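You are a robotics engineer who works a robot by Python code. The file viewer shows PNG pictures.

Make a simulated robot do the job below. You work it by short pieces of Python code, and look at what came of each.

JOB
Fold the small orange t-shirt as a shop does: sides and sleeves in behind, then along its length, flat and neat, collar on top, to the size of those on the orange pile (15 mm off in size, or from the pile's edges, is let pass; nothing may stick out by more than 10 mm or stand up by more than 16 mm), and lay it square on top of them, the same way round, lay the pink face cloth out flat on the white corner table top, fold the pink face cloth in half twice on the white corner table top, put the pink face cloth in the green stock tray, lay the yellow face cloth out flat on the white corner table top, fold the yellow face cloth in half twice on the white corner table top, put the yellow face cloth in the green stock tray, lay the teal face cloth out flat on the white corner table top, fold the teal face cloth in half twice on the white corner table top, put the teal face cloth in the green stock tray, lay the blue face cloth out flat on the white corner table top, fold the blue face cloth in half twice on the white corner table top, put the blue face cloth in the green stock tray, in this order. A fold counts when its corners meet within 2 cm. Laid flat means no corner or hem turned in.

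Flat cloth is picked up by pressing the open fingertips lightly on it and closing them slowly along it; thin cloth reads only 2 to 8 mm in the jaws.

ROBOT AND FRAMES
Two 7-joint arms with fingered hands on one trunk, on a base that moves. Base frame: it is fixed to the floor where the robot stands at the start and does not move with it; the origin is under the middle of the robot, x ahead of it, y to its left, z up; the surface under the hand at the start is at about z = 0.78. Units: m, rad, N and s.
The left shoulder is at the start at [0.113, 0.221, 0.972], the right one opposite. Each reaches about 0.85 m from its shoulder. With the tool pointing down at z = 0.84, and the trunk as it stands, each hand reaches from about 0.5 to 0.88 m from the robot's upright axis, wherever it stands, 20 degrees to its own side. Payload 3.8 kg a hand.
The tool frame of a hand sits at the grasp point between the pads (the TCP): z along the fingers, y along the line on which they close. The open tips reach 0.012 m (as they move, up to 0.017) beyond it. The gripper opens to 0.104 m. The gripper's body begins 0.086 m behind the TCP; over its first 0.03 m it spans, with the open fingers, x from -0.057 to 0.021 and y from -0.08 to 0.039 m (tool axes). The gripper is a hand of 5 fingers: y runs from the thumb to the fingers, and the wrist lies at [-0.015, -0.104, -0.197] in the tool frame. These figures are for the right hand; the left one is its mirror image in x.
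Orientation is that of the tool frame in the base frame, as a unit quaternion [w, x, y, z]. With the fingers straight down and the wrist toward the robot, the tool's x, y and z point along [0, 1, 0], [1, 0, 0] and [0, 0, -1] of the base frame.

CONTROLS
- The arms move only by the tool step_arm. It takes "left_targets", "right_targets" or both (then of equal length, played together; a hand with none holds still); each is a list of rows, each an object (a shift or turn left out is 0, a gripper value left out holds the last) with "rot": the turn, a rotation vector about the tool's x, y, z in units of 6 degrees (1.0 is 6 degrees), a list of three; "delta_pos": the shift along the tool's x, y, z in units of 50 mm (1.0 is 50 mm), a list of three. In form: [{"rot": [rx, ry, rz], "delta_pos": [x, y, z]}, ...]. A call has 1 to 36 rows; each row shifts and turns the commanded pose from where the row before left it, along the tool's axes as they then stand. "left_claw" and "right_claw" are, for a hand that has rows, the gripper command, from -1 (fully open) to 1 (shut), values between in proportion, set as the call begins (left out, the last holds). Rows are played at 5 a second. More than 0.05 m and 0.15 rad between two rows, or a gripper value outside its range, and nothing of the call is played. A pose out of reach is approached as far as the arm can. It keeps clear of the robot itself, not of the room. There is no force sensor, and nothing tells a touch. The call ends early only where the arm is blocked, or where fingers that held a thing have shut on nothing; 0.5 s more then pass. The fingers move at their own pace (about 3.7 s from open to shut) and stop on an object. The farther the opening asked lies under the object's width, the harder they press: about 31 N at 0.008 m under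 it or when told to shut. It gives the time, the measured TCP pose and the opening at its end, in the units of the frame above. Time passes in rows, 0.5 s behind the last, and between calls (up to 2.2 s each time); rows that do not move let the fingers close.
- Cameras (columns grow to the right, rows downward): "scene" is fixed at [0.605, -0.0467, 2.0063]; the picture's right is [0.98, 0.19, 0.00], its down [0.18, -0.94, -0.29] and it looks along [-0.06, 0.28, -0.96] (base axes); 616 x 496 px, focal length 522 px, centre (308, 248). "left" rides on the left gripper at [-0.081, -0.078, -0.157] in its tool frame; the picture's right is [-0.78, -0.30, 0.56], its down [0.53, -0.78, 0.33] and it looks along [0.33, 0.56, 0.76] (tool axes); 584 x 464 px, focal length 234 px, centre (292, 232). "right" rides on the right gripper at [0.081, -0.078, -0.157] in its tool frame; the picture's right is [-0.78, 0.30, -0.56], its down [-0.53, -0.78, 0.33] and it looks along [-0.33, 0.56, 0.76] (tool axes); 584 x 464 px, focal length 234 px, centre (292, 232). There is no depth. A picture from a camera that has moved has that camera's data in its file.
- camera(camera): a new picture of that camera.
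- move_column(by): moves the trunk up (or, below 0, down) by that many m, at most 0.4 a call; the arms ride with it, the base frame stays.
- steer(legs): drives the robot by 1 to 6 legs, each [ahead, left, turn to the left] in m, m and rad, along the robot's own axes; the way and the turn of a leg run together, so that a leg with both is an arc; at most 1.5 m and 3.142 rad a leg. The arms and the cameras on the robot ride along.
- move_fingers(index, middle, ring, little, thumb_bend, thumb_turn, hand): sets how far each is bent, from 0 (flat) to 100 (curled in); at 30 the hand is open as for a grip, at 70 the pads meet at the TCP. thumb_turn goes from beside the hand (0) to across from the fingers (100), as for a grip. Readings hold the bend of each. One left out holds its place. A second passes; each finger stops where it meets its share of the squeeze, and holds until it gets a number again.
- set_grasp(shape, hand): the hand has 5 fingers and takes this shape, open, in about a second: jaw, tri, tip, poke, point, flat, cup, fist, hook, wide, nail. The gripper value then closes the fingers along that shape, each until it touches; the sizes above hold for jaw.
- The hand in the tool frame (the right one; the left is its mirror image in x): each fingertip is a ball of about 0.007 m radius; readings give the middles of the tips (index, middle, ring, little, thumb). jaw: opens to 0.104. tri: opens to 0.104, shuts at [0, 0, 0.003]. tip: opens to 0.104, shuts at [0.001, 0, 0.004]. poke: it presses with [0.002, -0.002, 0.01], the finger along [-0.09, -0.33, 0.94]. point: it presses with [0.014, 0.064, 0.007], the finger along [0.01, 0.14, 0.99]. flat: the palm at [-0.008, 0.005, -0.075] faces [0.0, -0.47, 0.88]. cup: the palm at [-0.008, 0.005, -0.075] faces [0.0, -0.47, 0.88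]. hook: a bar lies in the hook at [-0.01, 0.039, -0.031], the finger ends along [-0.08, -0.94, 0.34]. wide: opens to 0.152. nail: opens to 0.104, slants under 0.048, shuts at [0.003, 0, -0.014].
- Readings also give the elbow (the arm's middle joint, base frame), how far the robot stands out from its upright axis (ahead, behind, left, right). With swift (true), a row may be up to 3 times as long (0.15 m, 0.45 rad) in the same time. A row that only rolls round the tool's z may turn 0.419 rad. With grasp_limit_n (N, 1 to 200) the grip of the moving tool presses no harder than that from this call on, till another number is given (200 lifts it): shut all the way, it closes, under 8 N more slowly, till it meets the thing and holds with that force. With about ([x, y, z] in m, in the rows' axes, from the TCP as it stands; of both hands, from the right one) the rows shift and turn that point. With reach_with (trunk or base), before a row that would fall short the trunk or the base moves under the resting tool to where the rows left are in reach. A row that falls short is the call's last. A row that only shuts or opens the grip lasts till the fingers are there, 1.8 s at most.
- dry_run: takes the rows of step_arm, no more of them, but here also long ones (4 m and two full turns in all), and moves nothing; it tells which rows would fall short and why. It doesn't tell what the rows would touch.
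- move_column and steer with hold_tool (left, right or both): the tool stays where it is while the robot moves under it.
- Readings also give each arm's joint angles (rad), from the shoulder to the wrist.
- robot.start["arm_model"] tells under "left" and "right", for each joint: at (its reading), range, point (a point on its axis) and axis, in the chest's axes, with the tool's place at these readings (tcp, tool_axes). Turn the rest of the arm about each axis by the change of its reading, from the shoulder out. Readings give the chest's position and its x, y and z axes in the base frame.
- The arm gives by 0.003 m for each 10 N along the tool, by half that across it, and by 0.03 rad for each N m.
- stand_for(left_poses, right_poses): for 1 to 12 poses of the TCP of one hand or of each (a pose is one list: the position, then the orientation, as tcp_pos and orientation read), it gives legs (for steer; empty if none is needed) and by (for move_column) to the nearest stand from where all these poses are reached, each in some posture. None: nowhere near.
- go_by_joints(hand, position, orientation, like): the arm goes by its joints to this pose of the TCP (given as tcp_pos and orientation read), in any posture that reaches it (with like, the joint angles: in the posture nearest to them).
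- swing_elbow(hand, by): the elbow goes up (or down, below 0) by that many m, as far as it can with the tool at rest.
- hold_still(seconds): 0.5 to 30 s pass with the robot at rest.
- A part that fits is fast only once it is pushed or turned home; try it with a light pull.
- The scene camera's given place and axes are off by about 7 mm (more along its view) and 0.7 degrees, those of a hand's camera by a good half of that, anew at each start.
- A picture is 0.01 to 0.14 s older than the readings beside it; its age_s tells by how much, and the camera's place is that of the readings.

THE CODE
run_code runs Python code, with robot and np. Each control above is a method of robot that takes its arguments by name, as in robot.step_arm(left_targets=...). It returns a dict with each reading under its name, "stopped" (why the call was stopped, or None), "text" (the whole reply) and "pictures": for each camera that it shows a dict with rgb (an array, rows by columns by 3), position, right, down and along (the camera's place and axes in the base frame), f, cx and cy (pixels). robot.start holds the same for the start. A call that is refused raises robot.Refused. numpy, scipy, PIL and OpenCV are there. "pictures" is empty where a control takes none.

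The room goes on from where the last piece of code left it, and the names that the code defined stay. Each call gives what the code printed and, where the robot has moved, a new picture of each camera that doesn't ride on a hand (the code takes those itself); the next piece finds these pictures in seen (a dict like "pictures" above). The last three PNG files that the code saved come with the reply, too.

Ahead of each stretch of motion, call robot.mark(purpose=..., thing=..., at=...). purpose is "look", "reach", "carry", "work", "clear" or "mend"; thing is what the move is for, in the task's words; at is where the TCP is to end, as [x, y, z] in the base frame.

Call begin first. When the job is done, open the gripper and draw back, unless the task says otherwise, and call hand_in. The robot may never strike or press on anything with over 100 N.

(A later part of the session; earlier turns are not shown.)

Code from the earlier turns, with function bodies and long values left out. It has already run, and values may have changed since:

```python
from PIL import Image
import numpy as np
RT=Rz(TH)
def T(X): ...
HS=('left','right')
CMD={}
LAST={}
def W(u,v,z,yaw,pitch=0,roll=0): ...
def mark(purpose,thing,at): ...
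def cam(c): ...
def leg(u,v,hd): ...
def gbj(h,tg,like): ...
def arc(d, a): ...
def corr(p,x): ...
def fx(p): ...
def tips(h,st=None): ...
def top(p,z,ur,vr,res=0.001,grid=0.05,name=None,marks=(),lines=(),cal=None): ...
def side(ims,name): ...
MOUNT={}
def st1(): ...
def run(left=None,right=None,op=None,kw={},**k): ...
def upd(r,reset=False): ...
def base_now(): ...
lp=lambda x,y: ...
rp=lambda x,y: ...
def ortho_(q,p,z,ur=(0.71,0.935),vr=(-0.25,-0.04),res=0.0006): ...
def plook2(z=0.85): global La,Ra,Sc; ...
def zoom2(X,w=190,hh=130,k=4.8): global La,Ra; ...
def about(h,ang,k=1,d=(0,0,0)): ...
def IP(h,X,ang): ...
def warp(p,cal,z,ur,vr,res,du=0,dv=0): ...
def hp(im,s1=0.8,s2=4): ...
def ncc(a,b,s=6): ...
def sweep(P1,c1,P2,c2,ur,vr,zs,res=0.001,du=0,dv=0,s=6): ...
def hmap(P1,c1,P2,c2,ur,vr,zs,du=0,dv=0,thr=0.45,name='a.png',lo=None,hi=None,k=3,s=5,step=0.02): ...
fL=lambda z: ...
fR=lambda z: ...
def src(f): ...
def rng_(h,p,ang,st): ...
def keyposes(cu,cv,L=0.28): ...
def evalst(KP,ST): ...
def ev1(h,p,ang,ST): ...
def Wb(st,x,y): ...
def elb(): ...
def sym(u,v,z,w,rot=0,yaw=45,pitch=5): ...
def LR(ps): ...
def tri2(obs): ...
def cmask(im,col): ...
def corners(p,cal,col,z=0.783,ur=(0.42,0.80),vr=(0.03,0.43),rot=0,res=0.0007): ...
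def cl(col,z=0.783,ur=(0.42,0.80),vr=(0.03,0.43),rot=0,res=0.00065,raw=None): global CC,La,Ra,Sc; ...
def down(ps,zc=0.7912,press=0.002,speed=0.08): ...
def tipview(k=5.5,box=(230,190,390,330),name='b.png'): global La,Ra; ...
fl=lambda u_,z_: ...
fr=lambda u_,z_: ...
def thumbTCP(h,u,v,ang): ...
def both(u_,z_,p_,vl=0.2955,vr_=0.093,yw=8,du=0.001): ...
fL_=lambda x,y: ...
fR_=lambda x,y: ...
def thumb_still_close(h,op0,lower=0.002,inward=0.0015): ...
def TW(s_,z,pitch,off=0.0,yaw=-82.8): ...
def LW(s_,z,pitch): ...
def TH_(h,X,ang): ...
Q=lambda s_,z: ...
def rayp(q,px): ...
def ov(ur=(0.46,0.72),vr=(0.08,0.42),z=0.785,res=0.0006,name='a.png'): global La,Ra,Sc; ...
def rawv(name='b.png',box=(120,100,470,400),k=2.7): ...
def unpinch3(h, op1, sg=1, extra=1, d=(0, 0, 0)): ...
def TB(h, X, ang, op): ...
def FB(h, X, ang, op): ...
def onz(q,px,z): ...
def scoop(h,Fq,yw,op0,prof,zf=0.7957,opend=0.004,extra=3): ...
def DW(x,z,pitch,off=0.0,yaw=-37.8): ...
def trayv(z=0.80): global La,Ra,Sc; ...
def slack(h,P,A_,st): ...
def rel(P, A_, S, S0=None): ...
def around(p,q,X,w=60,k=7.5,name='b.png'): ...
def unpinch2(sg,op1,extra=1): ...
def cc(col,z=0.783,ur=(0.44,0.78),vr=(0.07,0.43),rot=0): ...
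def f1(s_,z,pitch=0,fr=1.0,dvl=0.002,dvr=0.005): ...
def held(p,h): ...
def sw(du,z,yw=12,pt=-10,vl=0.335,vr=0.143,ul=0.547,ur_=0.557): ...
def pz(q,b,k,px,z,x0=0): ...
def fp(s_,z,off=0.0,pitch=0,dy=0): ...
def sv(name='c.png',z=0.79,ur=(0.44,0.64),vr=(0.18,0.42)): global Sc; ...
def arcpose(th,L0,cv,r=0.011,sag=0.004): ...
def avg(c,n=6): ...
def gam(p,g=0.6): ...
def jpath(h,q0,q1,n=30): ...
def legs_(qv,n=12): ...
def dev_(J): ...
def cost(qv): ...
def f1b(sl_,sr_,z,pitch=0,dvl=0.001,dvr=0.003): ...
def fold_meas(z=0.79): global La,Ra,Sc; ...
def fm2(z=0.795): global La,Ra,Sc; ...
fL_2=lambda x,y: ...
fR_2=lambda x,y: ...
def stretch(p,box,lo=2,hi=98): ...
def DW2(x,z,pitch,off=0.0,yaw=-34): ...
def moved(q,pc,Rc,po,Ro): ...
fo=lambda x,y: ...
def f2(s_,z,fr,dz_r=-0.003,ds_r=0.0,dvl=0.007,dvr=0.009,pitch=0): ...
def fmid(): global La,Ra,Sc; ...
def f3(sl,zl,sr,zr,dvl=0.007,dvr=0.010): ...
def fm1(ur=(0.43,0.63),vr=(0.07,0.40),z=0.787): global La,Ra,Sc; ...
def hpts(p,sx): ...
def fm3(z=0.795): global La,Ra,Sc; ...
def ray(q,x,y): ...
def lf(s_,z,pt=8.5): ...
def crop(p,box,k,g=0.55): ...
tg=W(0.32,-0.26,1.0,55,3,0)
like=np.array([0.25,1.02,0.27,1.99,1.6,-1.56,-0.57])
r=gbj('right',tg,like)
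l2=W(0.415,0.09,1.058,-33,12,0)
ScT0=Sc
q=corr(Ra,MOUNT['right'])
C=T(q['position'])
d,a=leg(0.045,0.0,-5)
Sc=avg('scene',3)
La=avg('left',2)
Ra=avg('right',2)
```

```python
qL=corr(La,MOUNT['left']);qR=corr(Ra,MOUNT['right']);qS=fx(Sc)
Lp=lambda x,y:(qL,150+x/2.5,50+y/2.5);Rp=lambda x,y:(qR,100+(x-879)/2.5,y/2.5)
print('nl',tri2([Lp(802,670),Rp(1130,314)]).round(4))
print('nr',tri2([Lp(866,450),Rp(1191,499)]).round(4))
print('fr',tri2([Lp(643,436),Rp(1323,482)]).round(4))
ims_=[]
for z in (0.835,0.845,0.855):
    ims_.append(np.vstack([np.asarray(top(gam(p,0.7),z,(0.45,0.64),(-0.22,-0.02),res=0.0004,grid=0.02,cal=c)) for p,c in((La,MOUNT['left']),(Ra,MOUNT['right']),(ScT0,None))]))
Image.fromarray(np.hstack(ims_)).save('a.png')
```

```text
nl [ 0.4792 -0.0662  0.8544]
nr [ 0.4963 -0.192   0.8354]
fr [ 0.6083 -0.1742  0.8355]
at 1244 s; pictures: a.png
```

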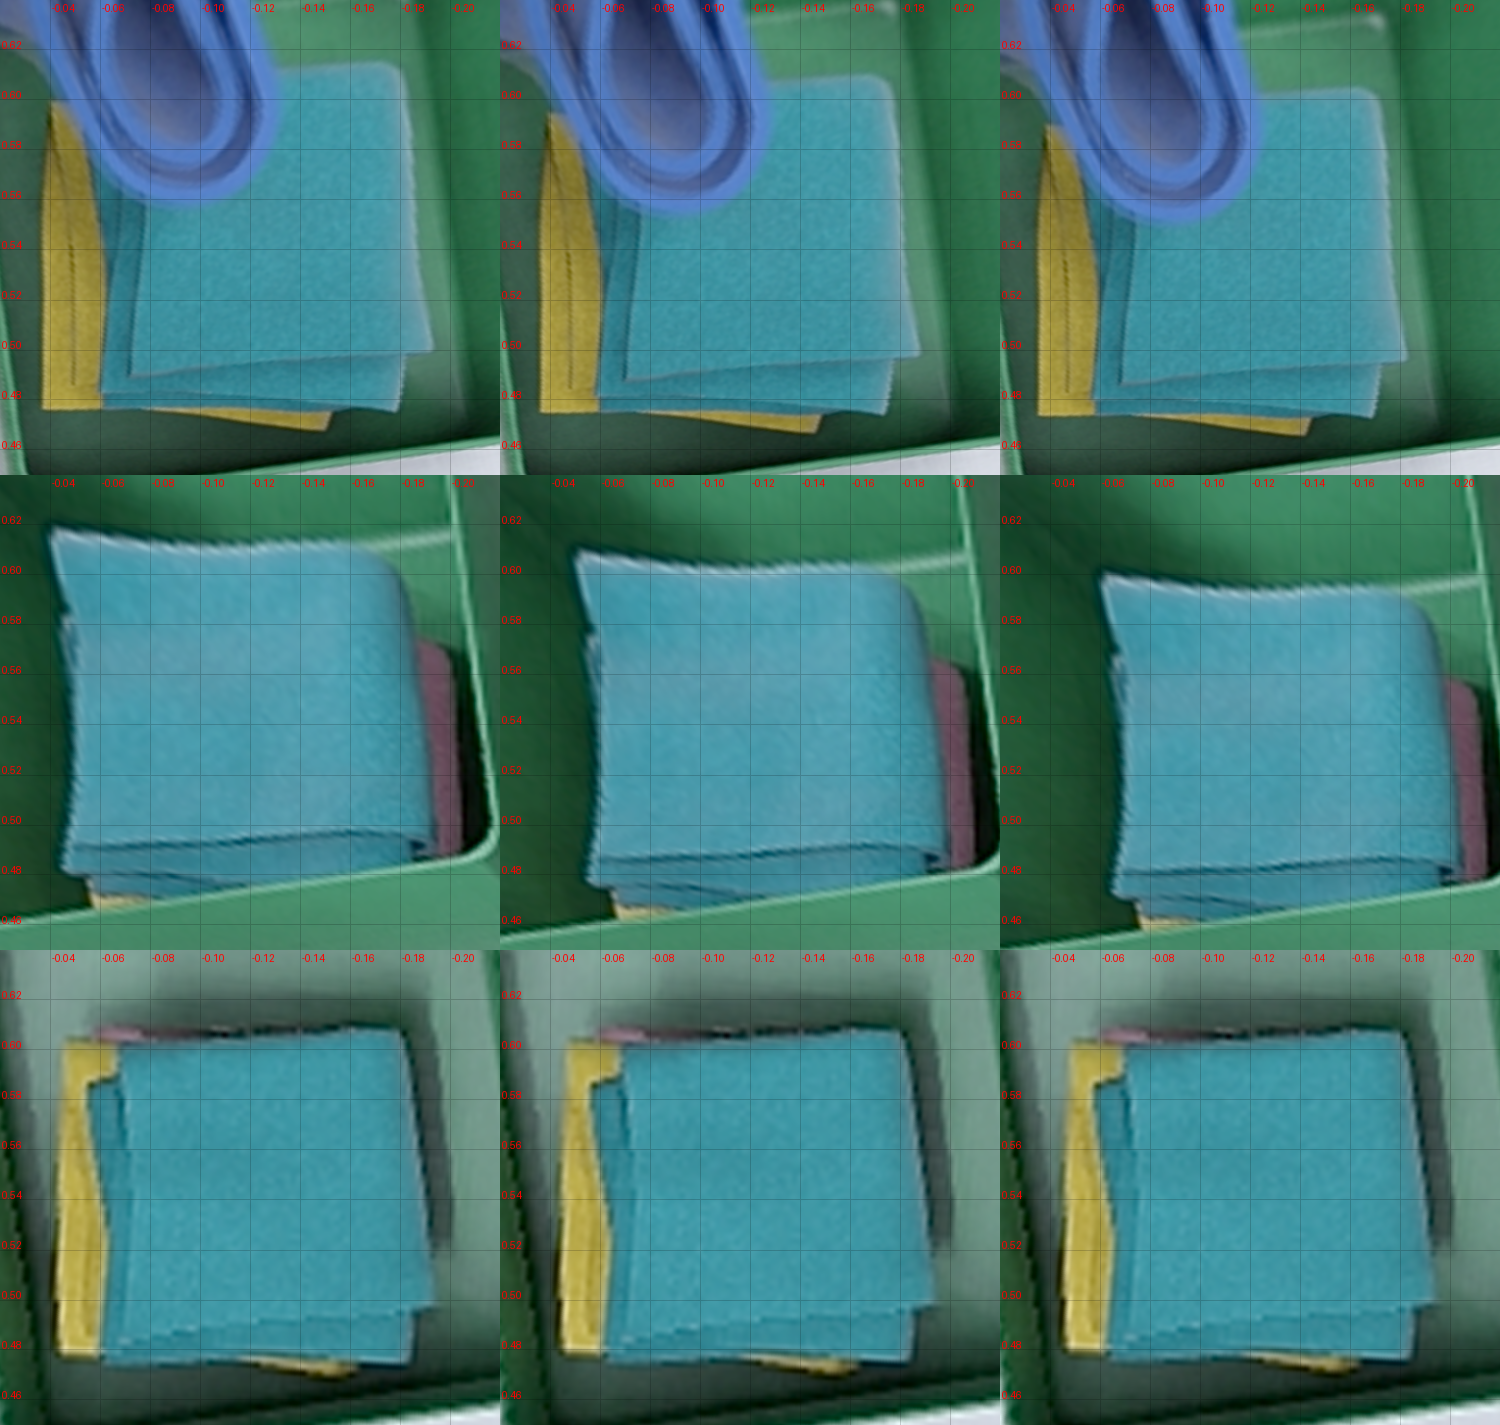

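```python
ps=[DW(0.012,1.061,13,0.04),DW(0.036,1.054,14,-0.003),DW(0.04,1.025,14,-0.015),DW(0.04,0.996,14,-0.017)]
mark('carry','blue face cloth',DW2(-0.054,0.864,-9,-0.001))
run(left=ps,speed=0.08);st1();elb()
Sc=avg('scene',3);La=avg('left',2);Ra=avg('right',2)
side([crop(La,(200,100,520,400),2.8,0.6),crop(Ra,(150,30,380,260),3.6,0.6)],'b.png')
top(gam(Sc,0.7),0.85,(0.42,0.70),(-0.27,0.03),res=0.0004,grid=0.02,name='a.png');
```

```text
l cz 0.9960 err [ 1.2 -1.3  0.1] op 0.0003 tipz [0.993  0.9935 0.9893] b [67.0, 68.0, 72.0, 72.0, 67.0, 100.0] | r cz 1.0005 err [ 1.3 -0.5 -1. ] op 0.0411 tipz [0.9968 0.9968 0.9952] b [54.0, 54.0, 54.0, 55.0, 53.0, 100.0]
l elbow [0.372 0.229 1.035] r elbow [ 0.099 -0.474  1.026]
at 1249 s; pictures: scene, b.png, a.png
```

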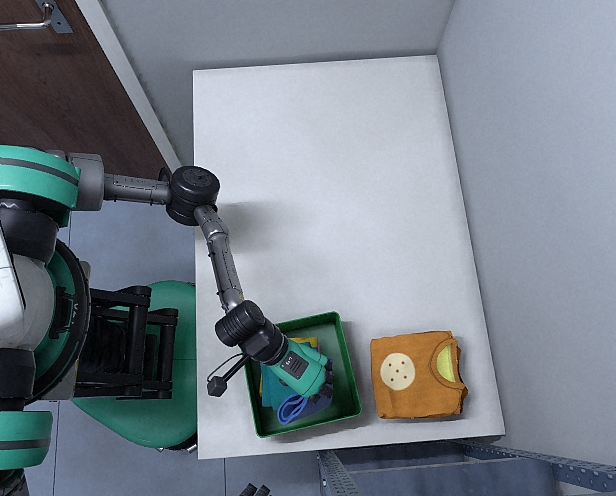

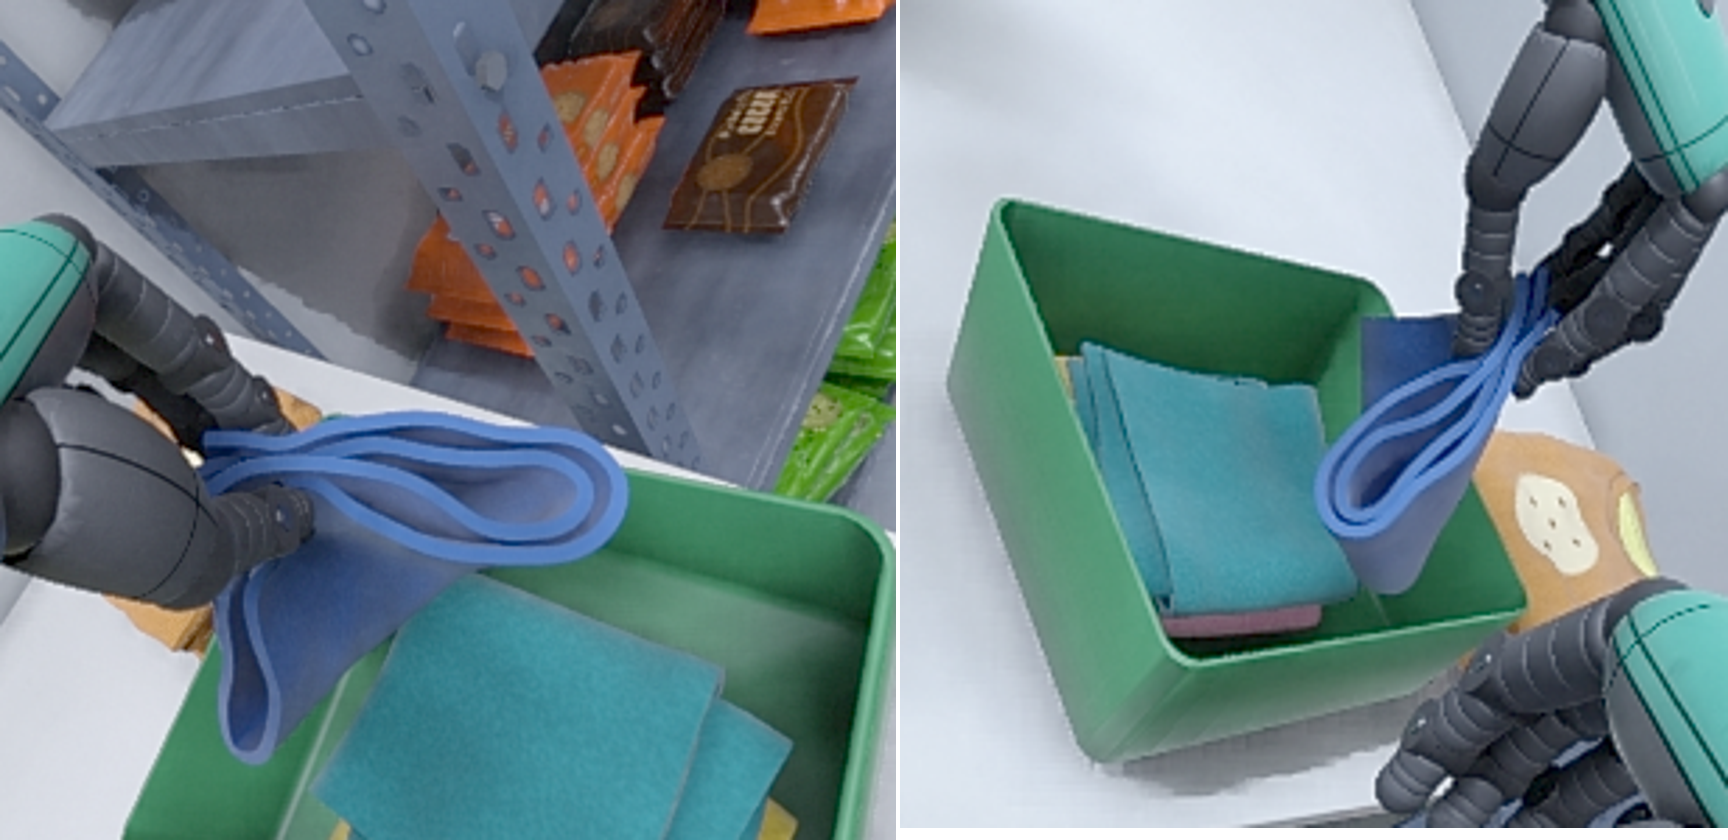

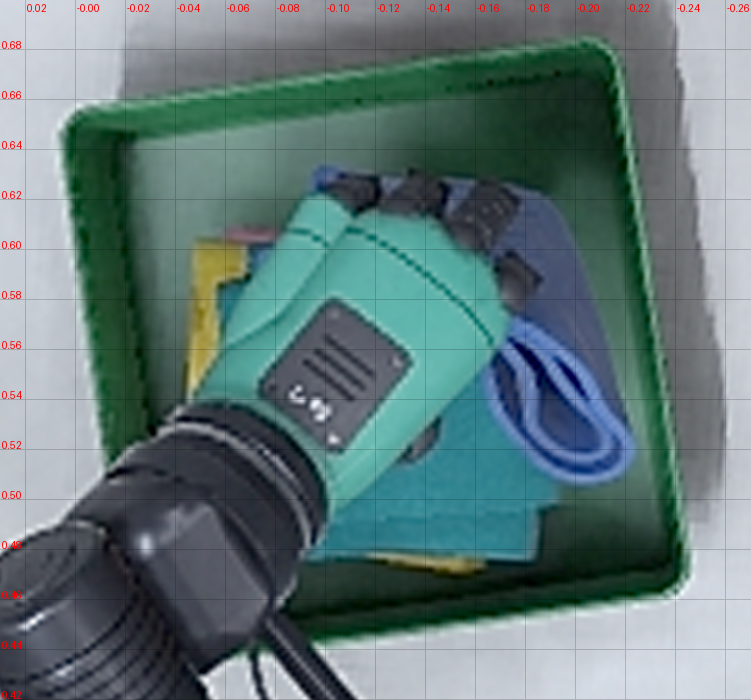

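```python
ps=[DW(0.029,0.988,14,-0.016),DW2(0.020,0.972,13,-0.015),DW2(0.0,0.947,9,-0.012),DW2(-0.023,0.921,4,-0.008)]
run(left=ps,speed=0.05);st1();elb()
Sc=avg('scene',3);La=avg('left',2);Ra=avg('right',2)
side([crop(La,(200,100,520,400),2.8,0.6),crop(Ra,(150,30,380,260),3.6,0.6)],'b.png')
top(gam(Sc,0.7),0.85,(0.42,0.70),(-0.27,0.03),res=0.0004,grid=0.02,name='a.png');
```

```text
l cz 0.9210 err [ 0.1 -1.   0.2] op 0.0 tipz [0.9164 0.9169 0.9164] b [68.0, 68.0, 72.0, 72.0, 67.0, 100.0] | r cz 1.0005 err [ 1.2 -0.4 -0.9] op 0.0411 tipz [0.9969 0.9969 0.9953] b [54.0, 54.0, 54.0, 55.0, 53.0, 100.0]
l elbow [0.352 0.257 1.003] r elbow [ 0.099 -0.474  1.026]
at 1252 s; pictures: scene, b.png, a.png
```

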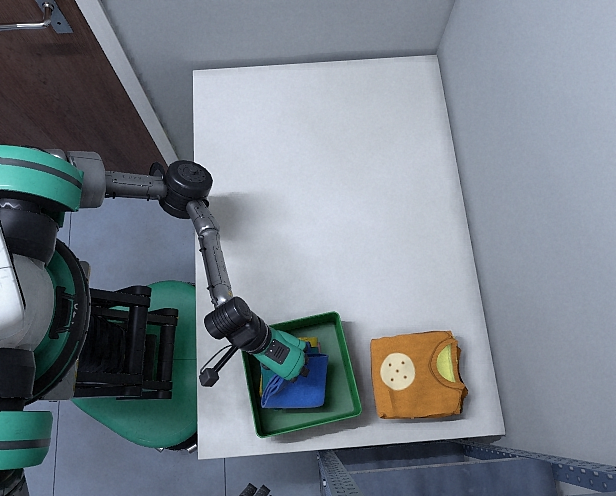

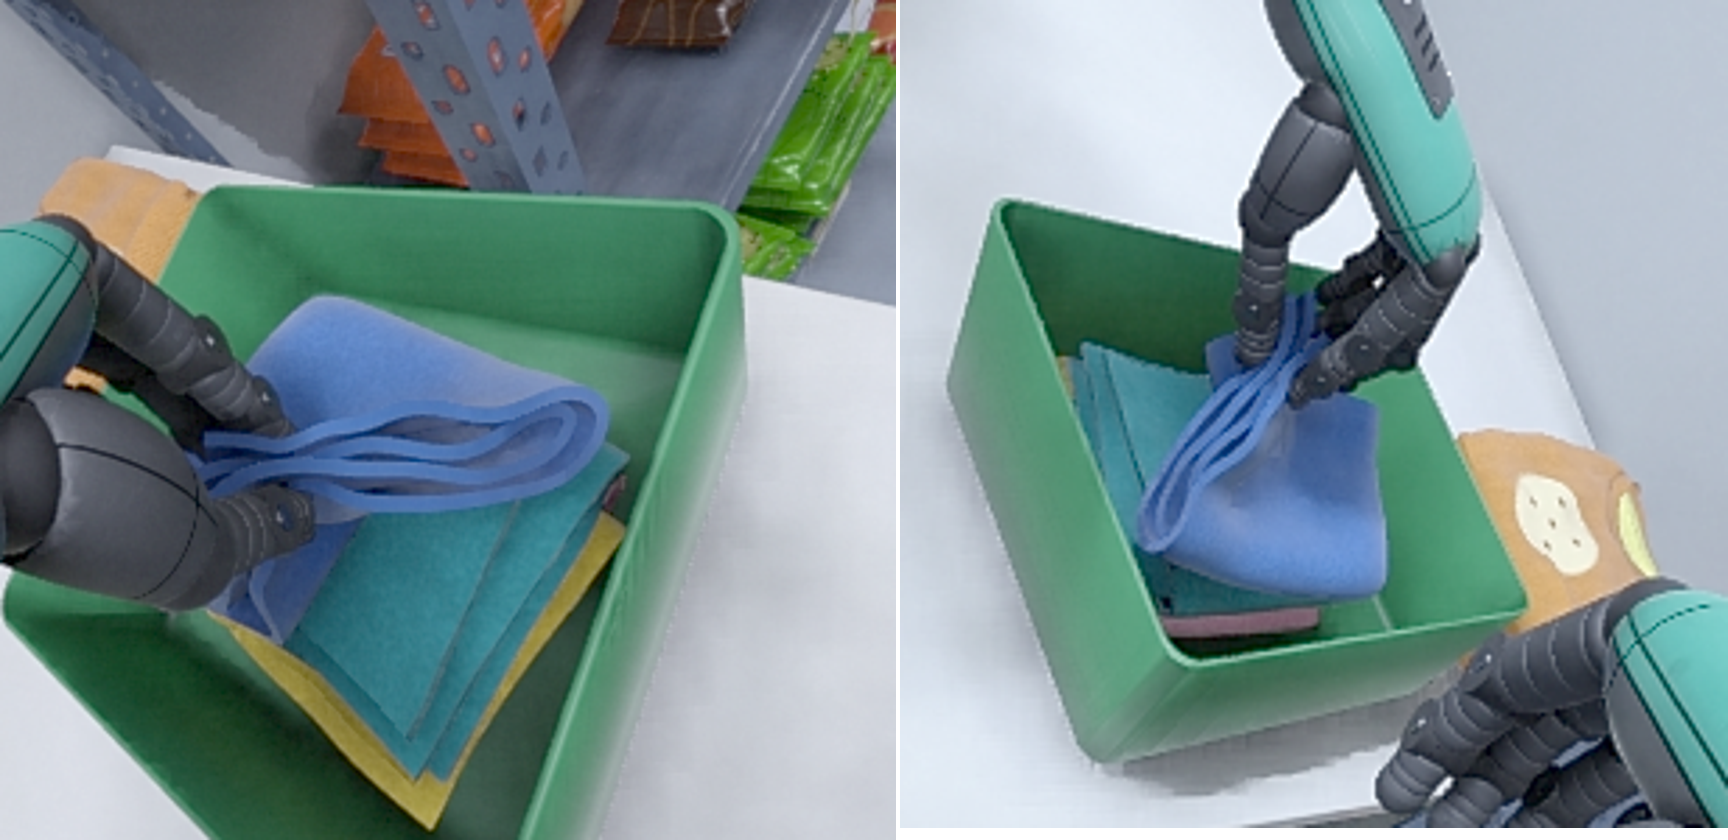

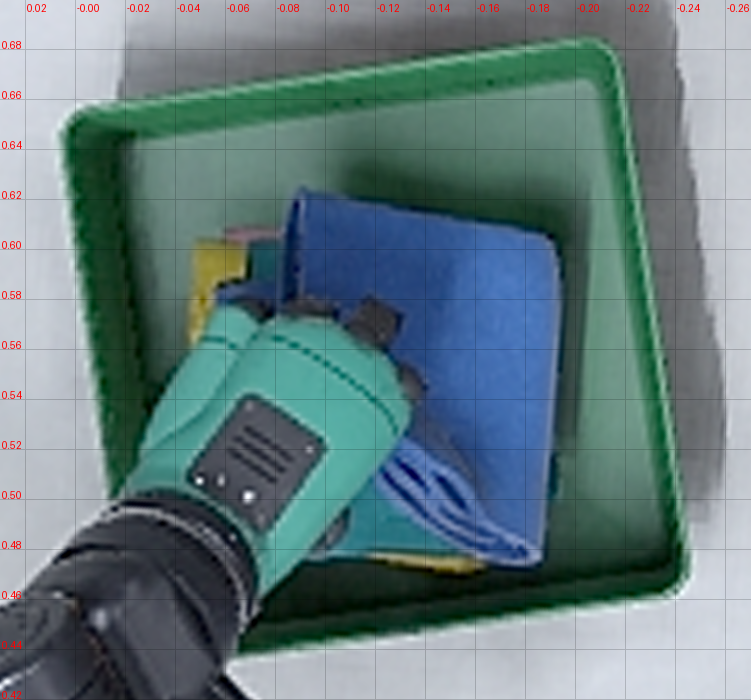

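```python
ps=[DW2(-0.043,0.895,-2,-0.004),DW2(-0.055,0.876,-7,-0.001),DW2(-0.058,0.866,-9,0.0)]
run(left=ps,speed=0.045);st1();elb()
Sc=avg('scene',3);La=avg('left',2);Ra=avg('right',2)
side([crop(La,(200,100,520,400),2.8,0.6),crop(Ra,(150,60,330,240),4.6,0.6)],'b.png')
top(gam(Sc,0.7),0.85,(0.42,0.70),(-0.27,0.03),res=0.0004,grid=0.02,name='a.png');
```

```text
l cz 0.8660 err [ 0.5 -1.9  0.6] op 0.0 tipz [0.8604 0.8615 0.8649] b [69.0, 69.0, 72.0, 72.0, 67.0, 100.0] | r cz 1.0005 err [ 1.2 -0.4 -1. ] op 0.0411 tipz [0.9968 0.9968 0.9952] b [54.0, 54.0, 54.0, 55.0, 53.0, 100.0]
l elbow [0.348 0.262 0.997] r elbow [ 0.099 -0.474  1.026]
at 1254 s; pictures: scene, b.png, a.png
```

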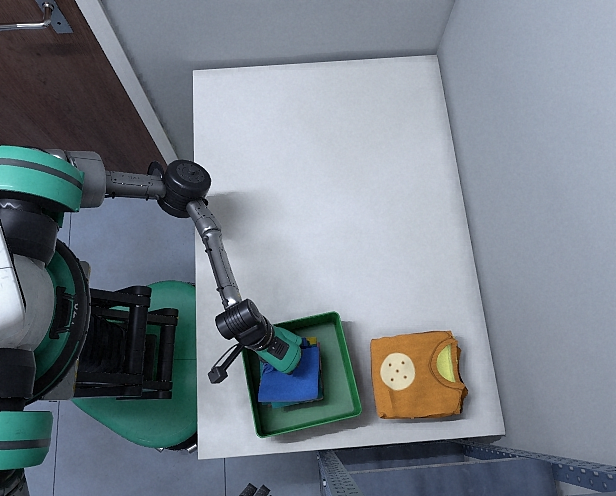

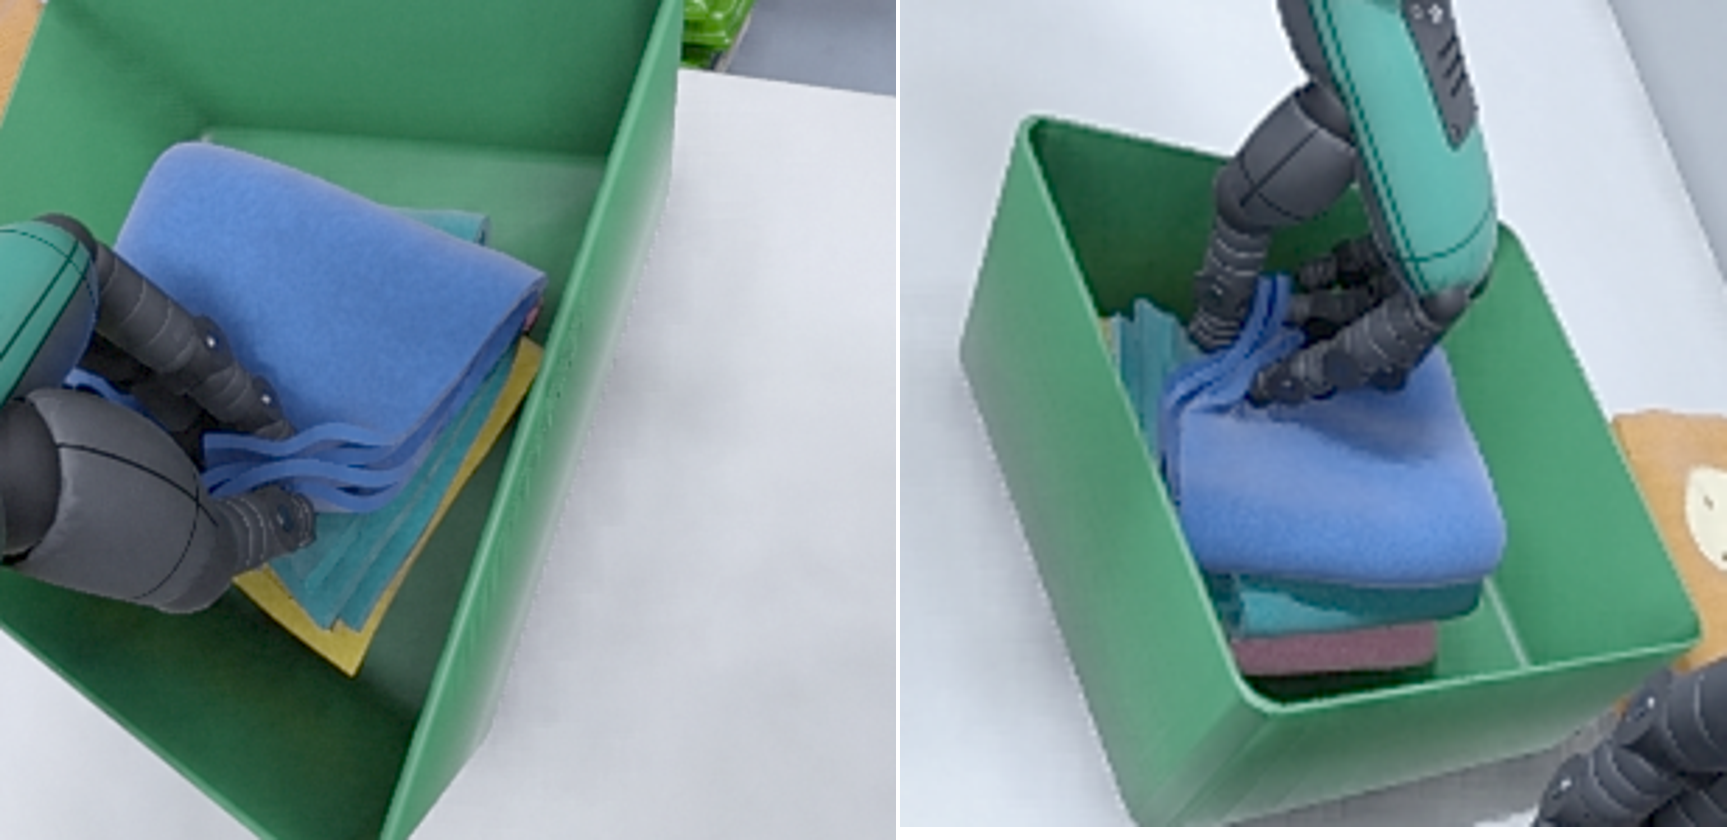

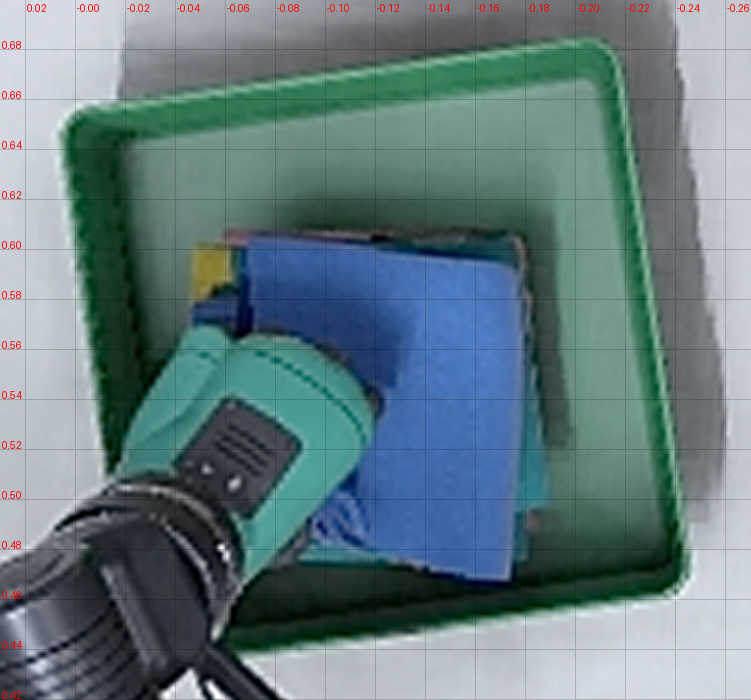

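```python
Sc=avg('scene',10);La=avg('left',4);Ra=avg('right',4)
side([top(gam(Sc,0.55),0.855,(0.50,0.64),(-0.14,-0.01),res=0.00016,grid=0.01),crop(La,(205,205,330,335),6.7,0.45)],'a.png')
crop(Ra,(180,100,290,210),9,0.5).save('b.png')
print((tips('left')@RT).round(4).tolist())
```

```text
[[0.5156, -0.0979, 0.8604], [0.5257, -0.0837, 0.8615], [0.5288, -0.0664, 0.8654], [0.5405, -0.056, 0.8778], [0.5011, -0.0822, 0.8649]]
at 1254 s; pictures: a.png, b.png
```

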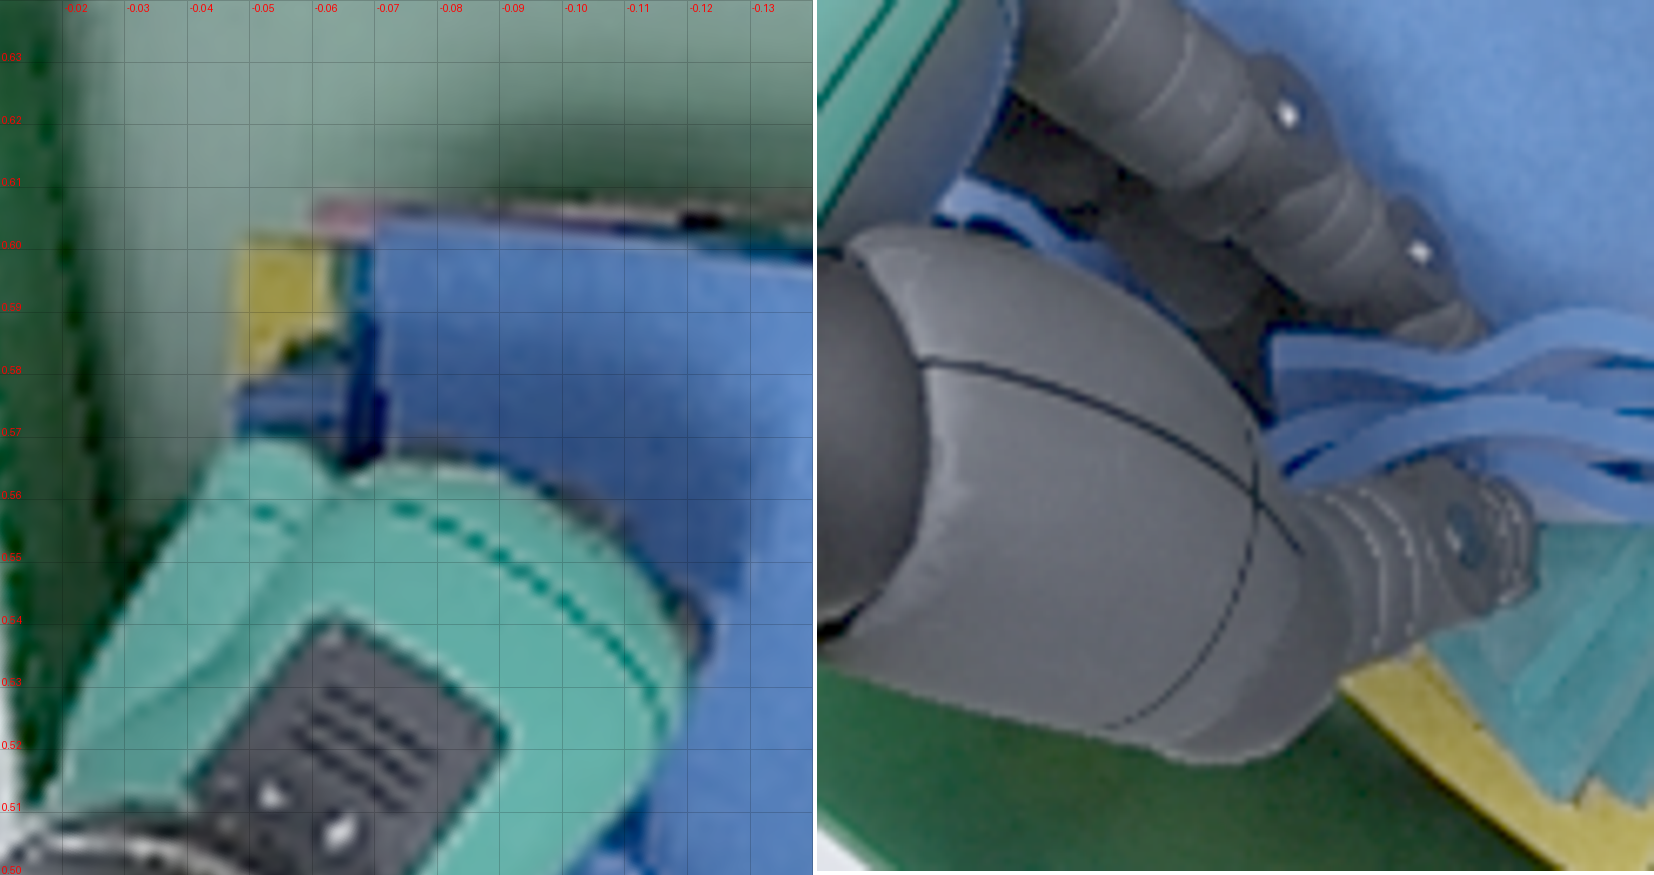

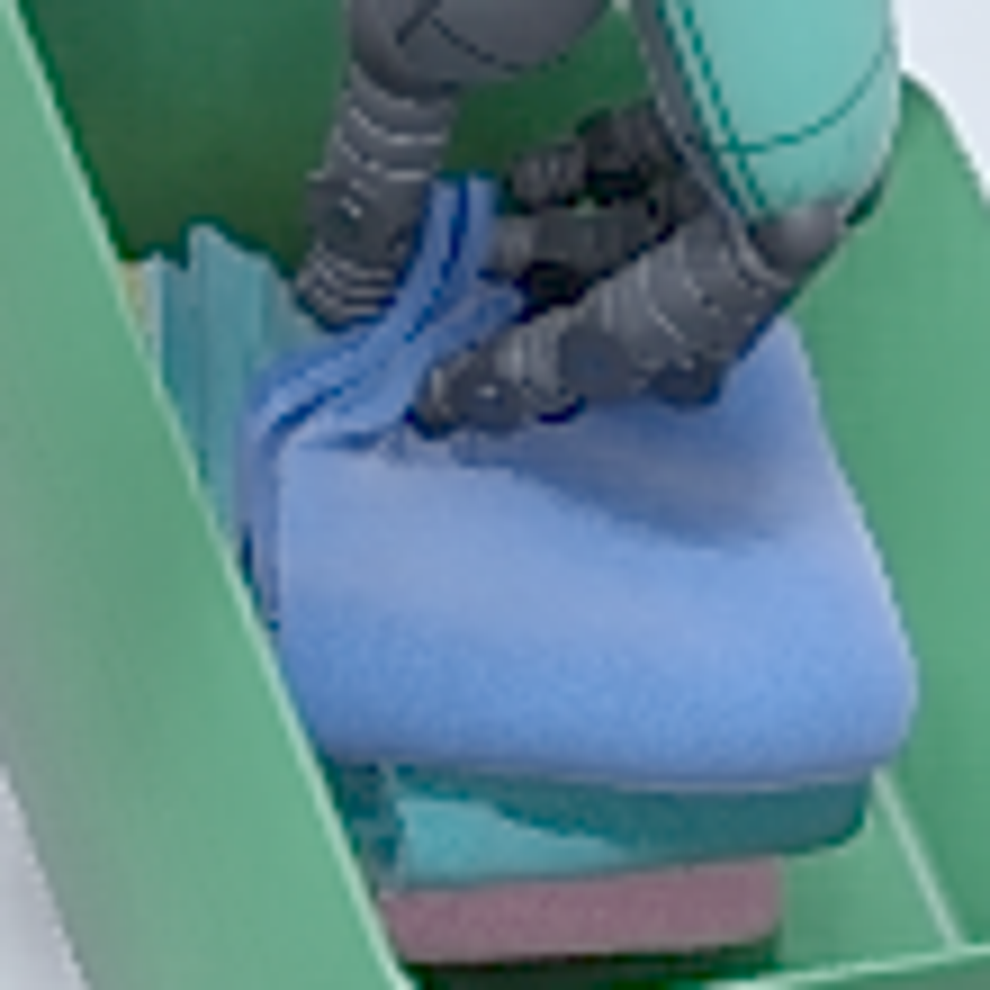

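```python
p_=T(CMD['left'][0]);print(p_)
ps=[W(p_[0]-0.003,p_[1]-0.002,0.875,-34,-9,0),W(p_[0]-0.014,p_[1]-0.009,0.874,-34,-9,0)]
mark('mend','blue face cloth',ps[-1])
run(left=ps,speed=0.03);st1()
Sc=avg('scene',6);La=avg('left',2);Ra=avg('right',2)
side([crop(La,(200,100,520,400),2.8,0.6),crop(Ra,(150,60,330,240),4.6,0.6)],'b.png')
top(gam(Sc,0.6),0.855,(0.43,0.65),(-0.23,-0.01),res=0.00025,grid=0.01,name='a.png');
```

```text
[ 0.51317101 -0.08745139  0.866     ]
l cz 0.8740 err [ 0.9 -1.1 -0.2] op 0.0 tipz [0.8676 0.8687 0.8721] b [69.0, 69.0, 72.0, 72.0, 67.0, 100.0] | r cz 1.0005 err [ 1.2 -0.4 -0.9] op 0.0411 tipz [0.9969 0.9969 0.9953] b [54.0, 54.0, 54.0, 55.0, 53.0, 100.0]
at 1255 s; pictures: scene, b.png, a.png
```

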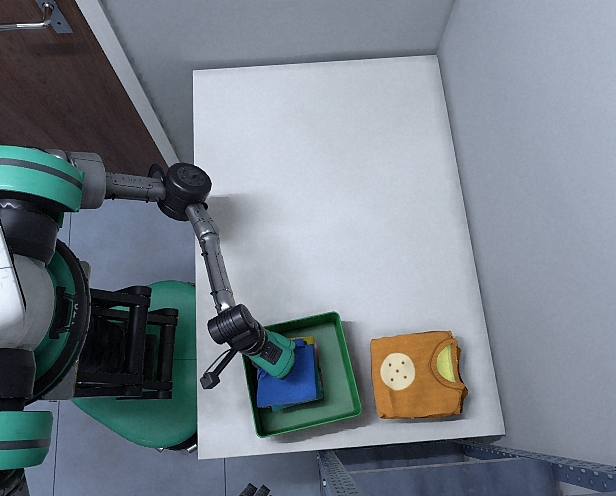

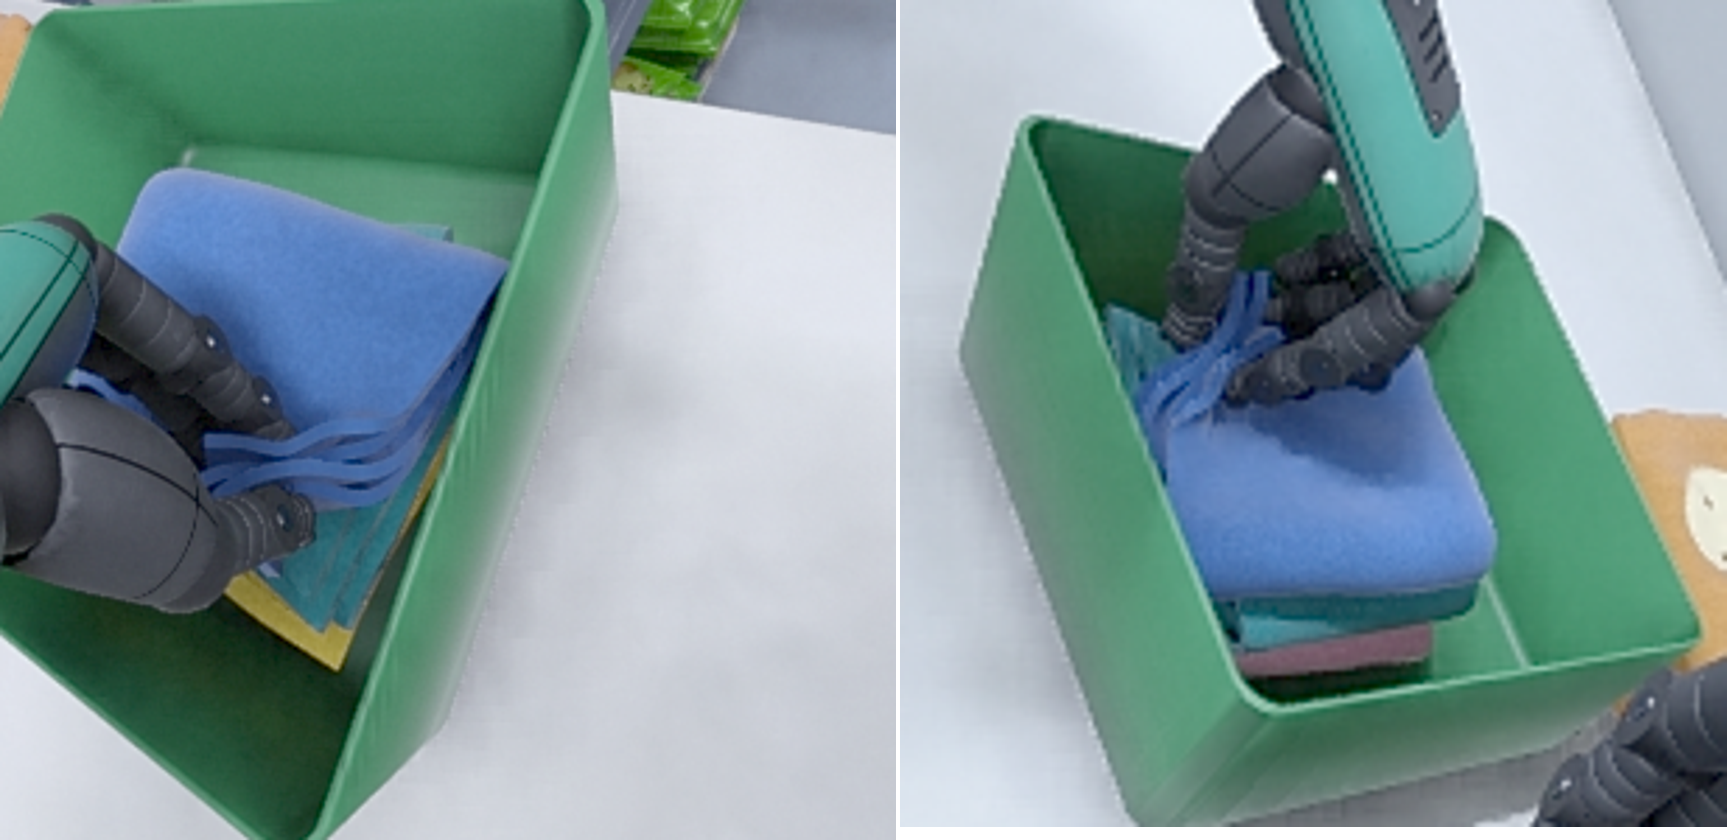

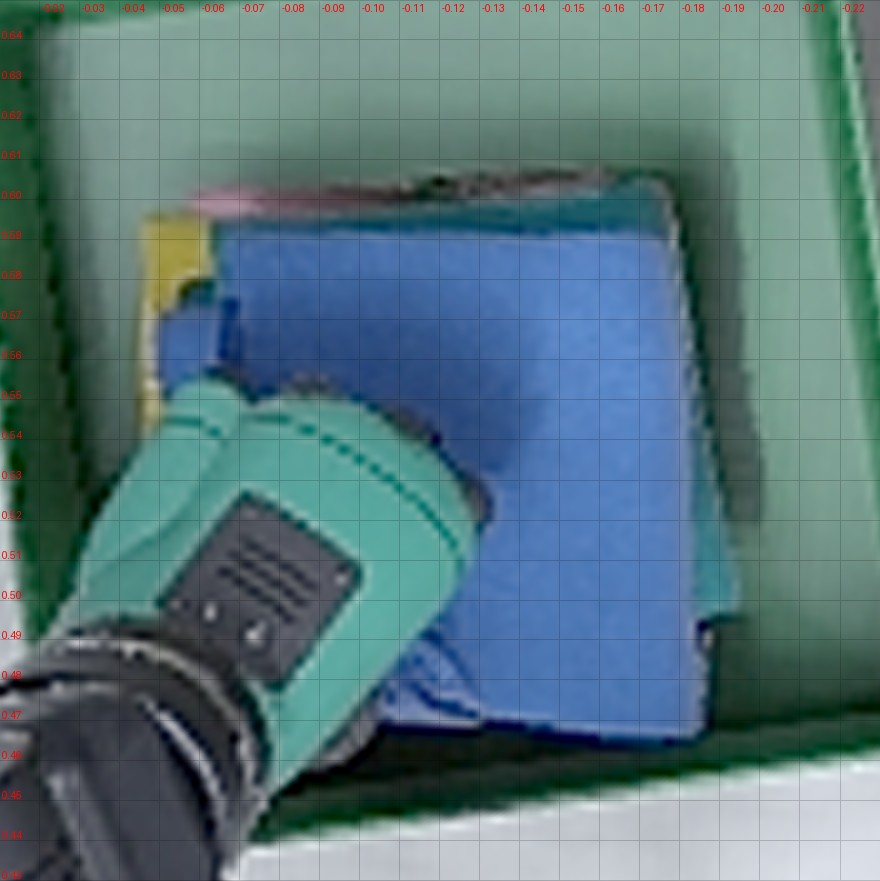

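```python
ps=[DW2(-0.056,0.896,-2,-0.013,-37),DW2(-0.039,0.922,4,-0.009,-42),DW2(-0.017,0.948,9,-0.004,-50)]
mark('mend','blue face cloth',ps[-1])
run(left=ps,speed=0.05);st1();elb()
def tv2():
    global Sc,La,Ra
    Sc=avg('scene',6);La=avg('left',2);Ra=avg('right',2)
    side([crop(La,(200,130,520,430),2.8,0.6),crop(Ra,(150,60,330,240),4.6,0.6)],'b.png')
    top(gam(Sc,0.6),0.855,(0.43,0.65),(-0.23,-0.01),res=0.00025,grid=0.01,name='a.png')
tv2()
```

```text
l cz 0.9480 err [ 1.4 -0.9 -0.4] op 0.0001 tipz [0.9436 0.9442 0.9414] b [67.0, 68.0, 72.0, 72.0, 67.0, 100.0] | r cz 1.0005 err [ 1.3 -0.4 -1. ] op 0.0411 tipz [0.9968 0.9968 0.9952] b [54.0, 54.0, 54.0, 55.0, 53.0, 100.0]
l elbow [0.353 0.282 1.011] r elbow [ 0.099 -0.474  1.026]
at 1258 s; pictures: scene, b.png, a.png
```

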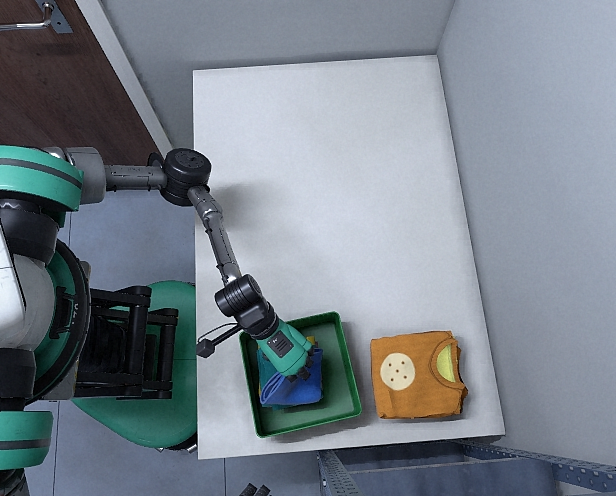

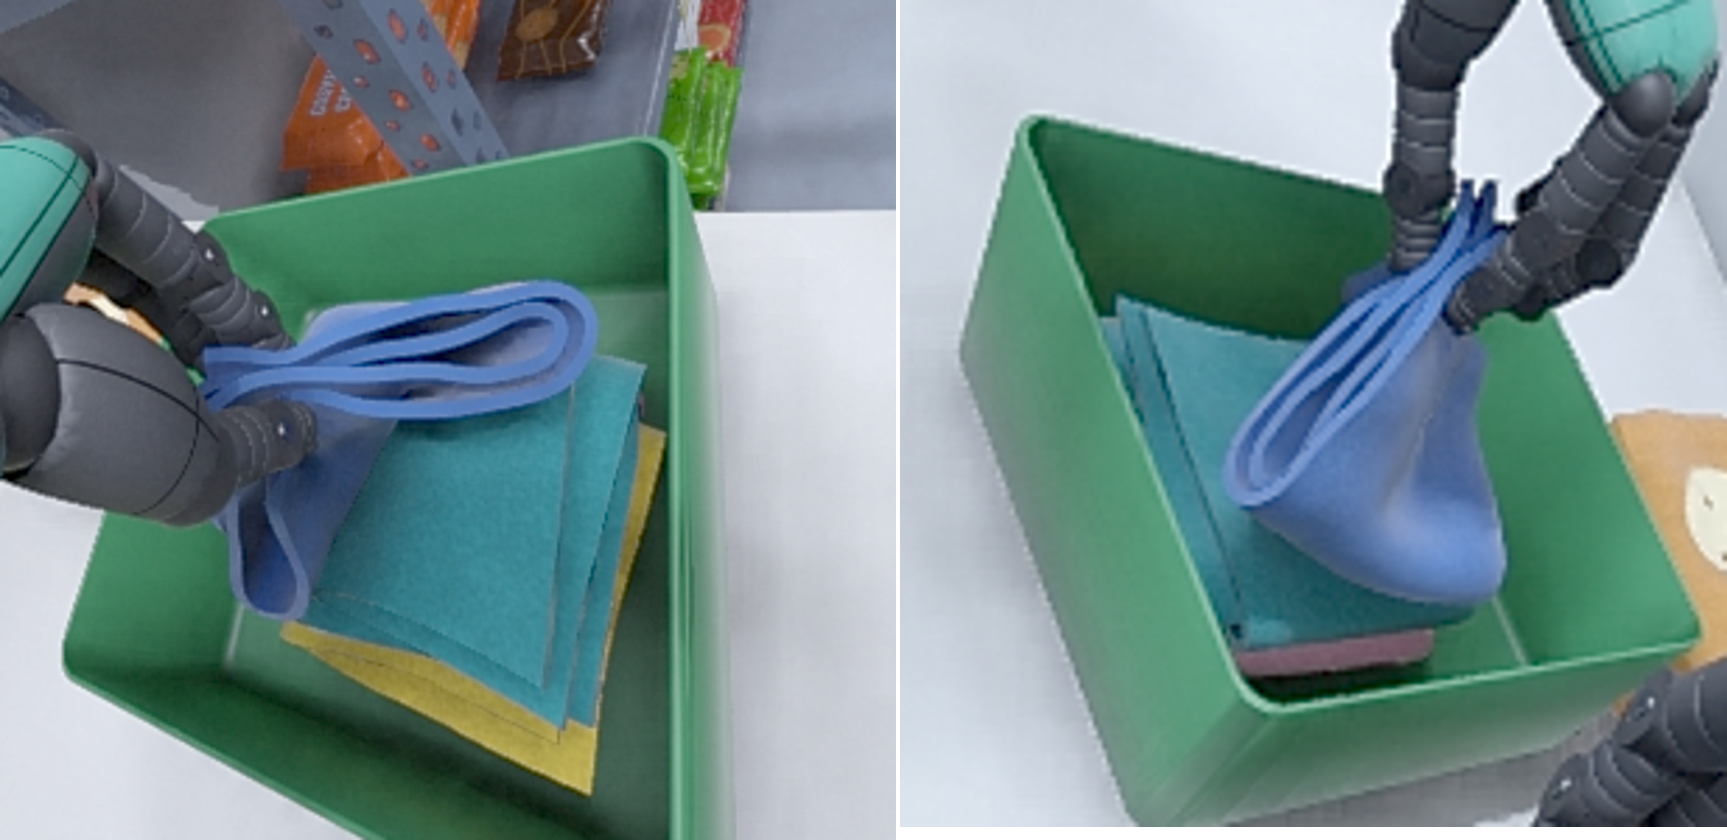

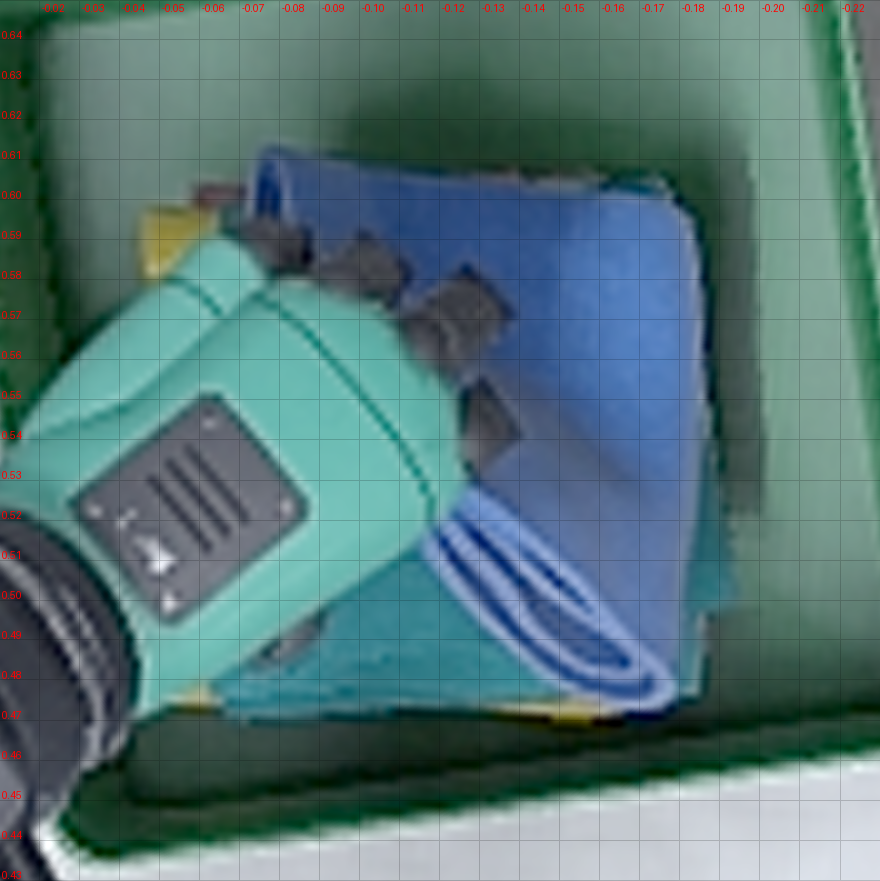

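```python
qL=corr(La,MOUNT['left']);qR=corr(Ra,MOUNT['right'])
print(tri2([(qL,298.2,348.6),(qR,247.8,123)]).round(4))
C=T(qL['position']);d=ray(qL,298.2,348.6)
for z in (0.86,0.87,0.88,0.89,0.90): print(z,(C+d*(z-C[2])/d[2]).round(4))
C=T(qR['position']);d=ray(qR,247.8,123)
for z in (0.86,0.87,0.88,0.89,0.90): print(z,(C+d*(z-C[2])/d[2]).round(4))
print(T(CMD['left'][0]))
```

```text
[ 0.5593 -0.0536  0.8754]
0.86 [ 0.5776 -0.0512  0.86  ]
0.87 [ 0.5706 -0.0527  0.87  ]
0.88 [ 0.5635 -0.0543  0.88  ]
0.89 [ 0.5564 -0.0558  0.89  ]
0.9 [ 0.5494 -0.0573  0.9   ]
0.86 [ 0.564  -0.0398  0.86  ]
0.87 [ 0.556  -0.0509  0.87  ]
0.88 [ 0.548 -0.062  0.88 ]
0.89 [ 0.5399 -0.0731  0.89  ]
0.9 [ 0.5319 -0.0842  0.9   ]
[ 0.54311574 -0.1157412   0.948     ]
at 1258 s; pictures: none, as the robot has not moved
```

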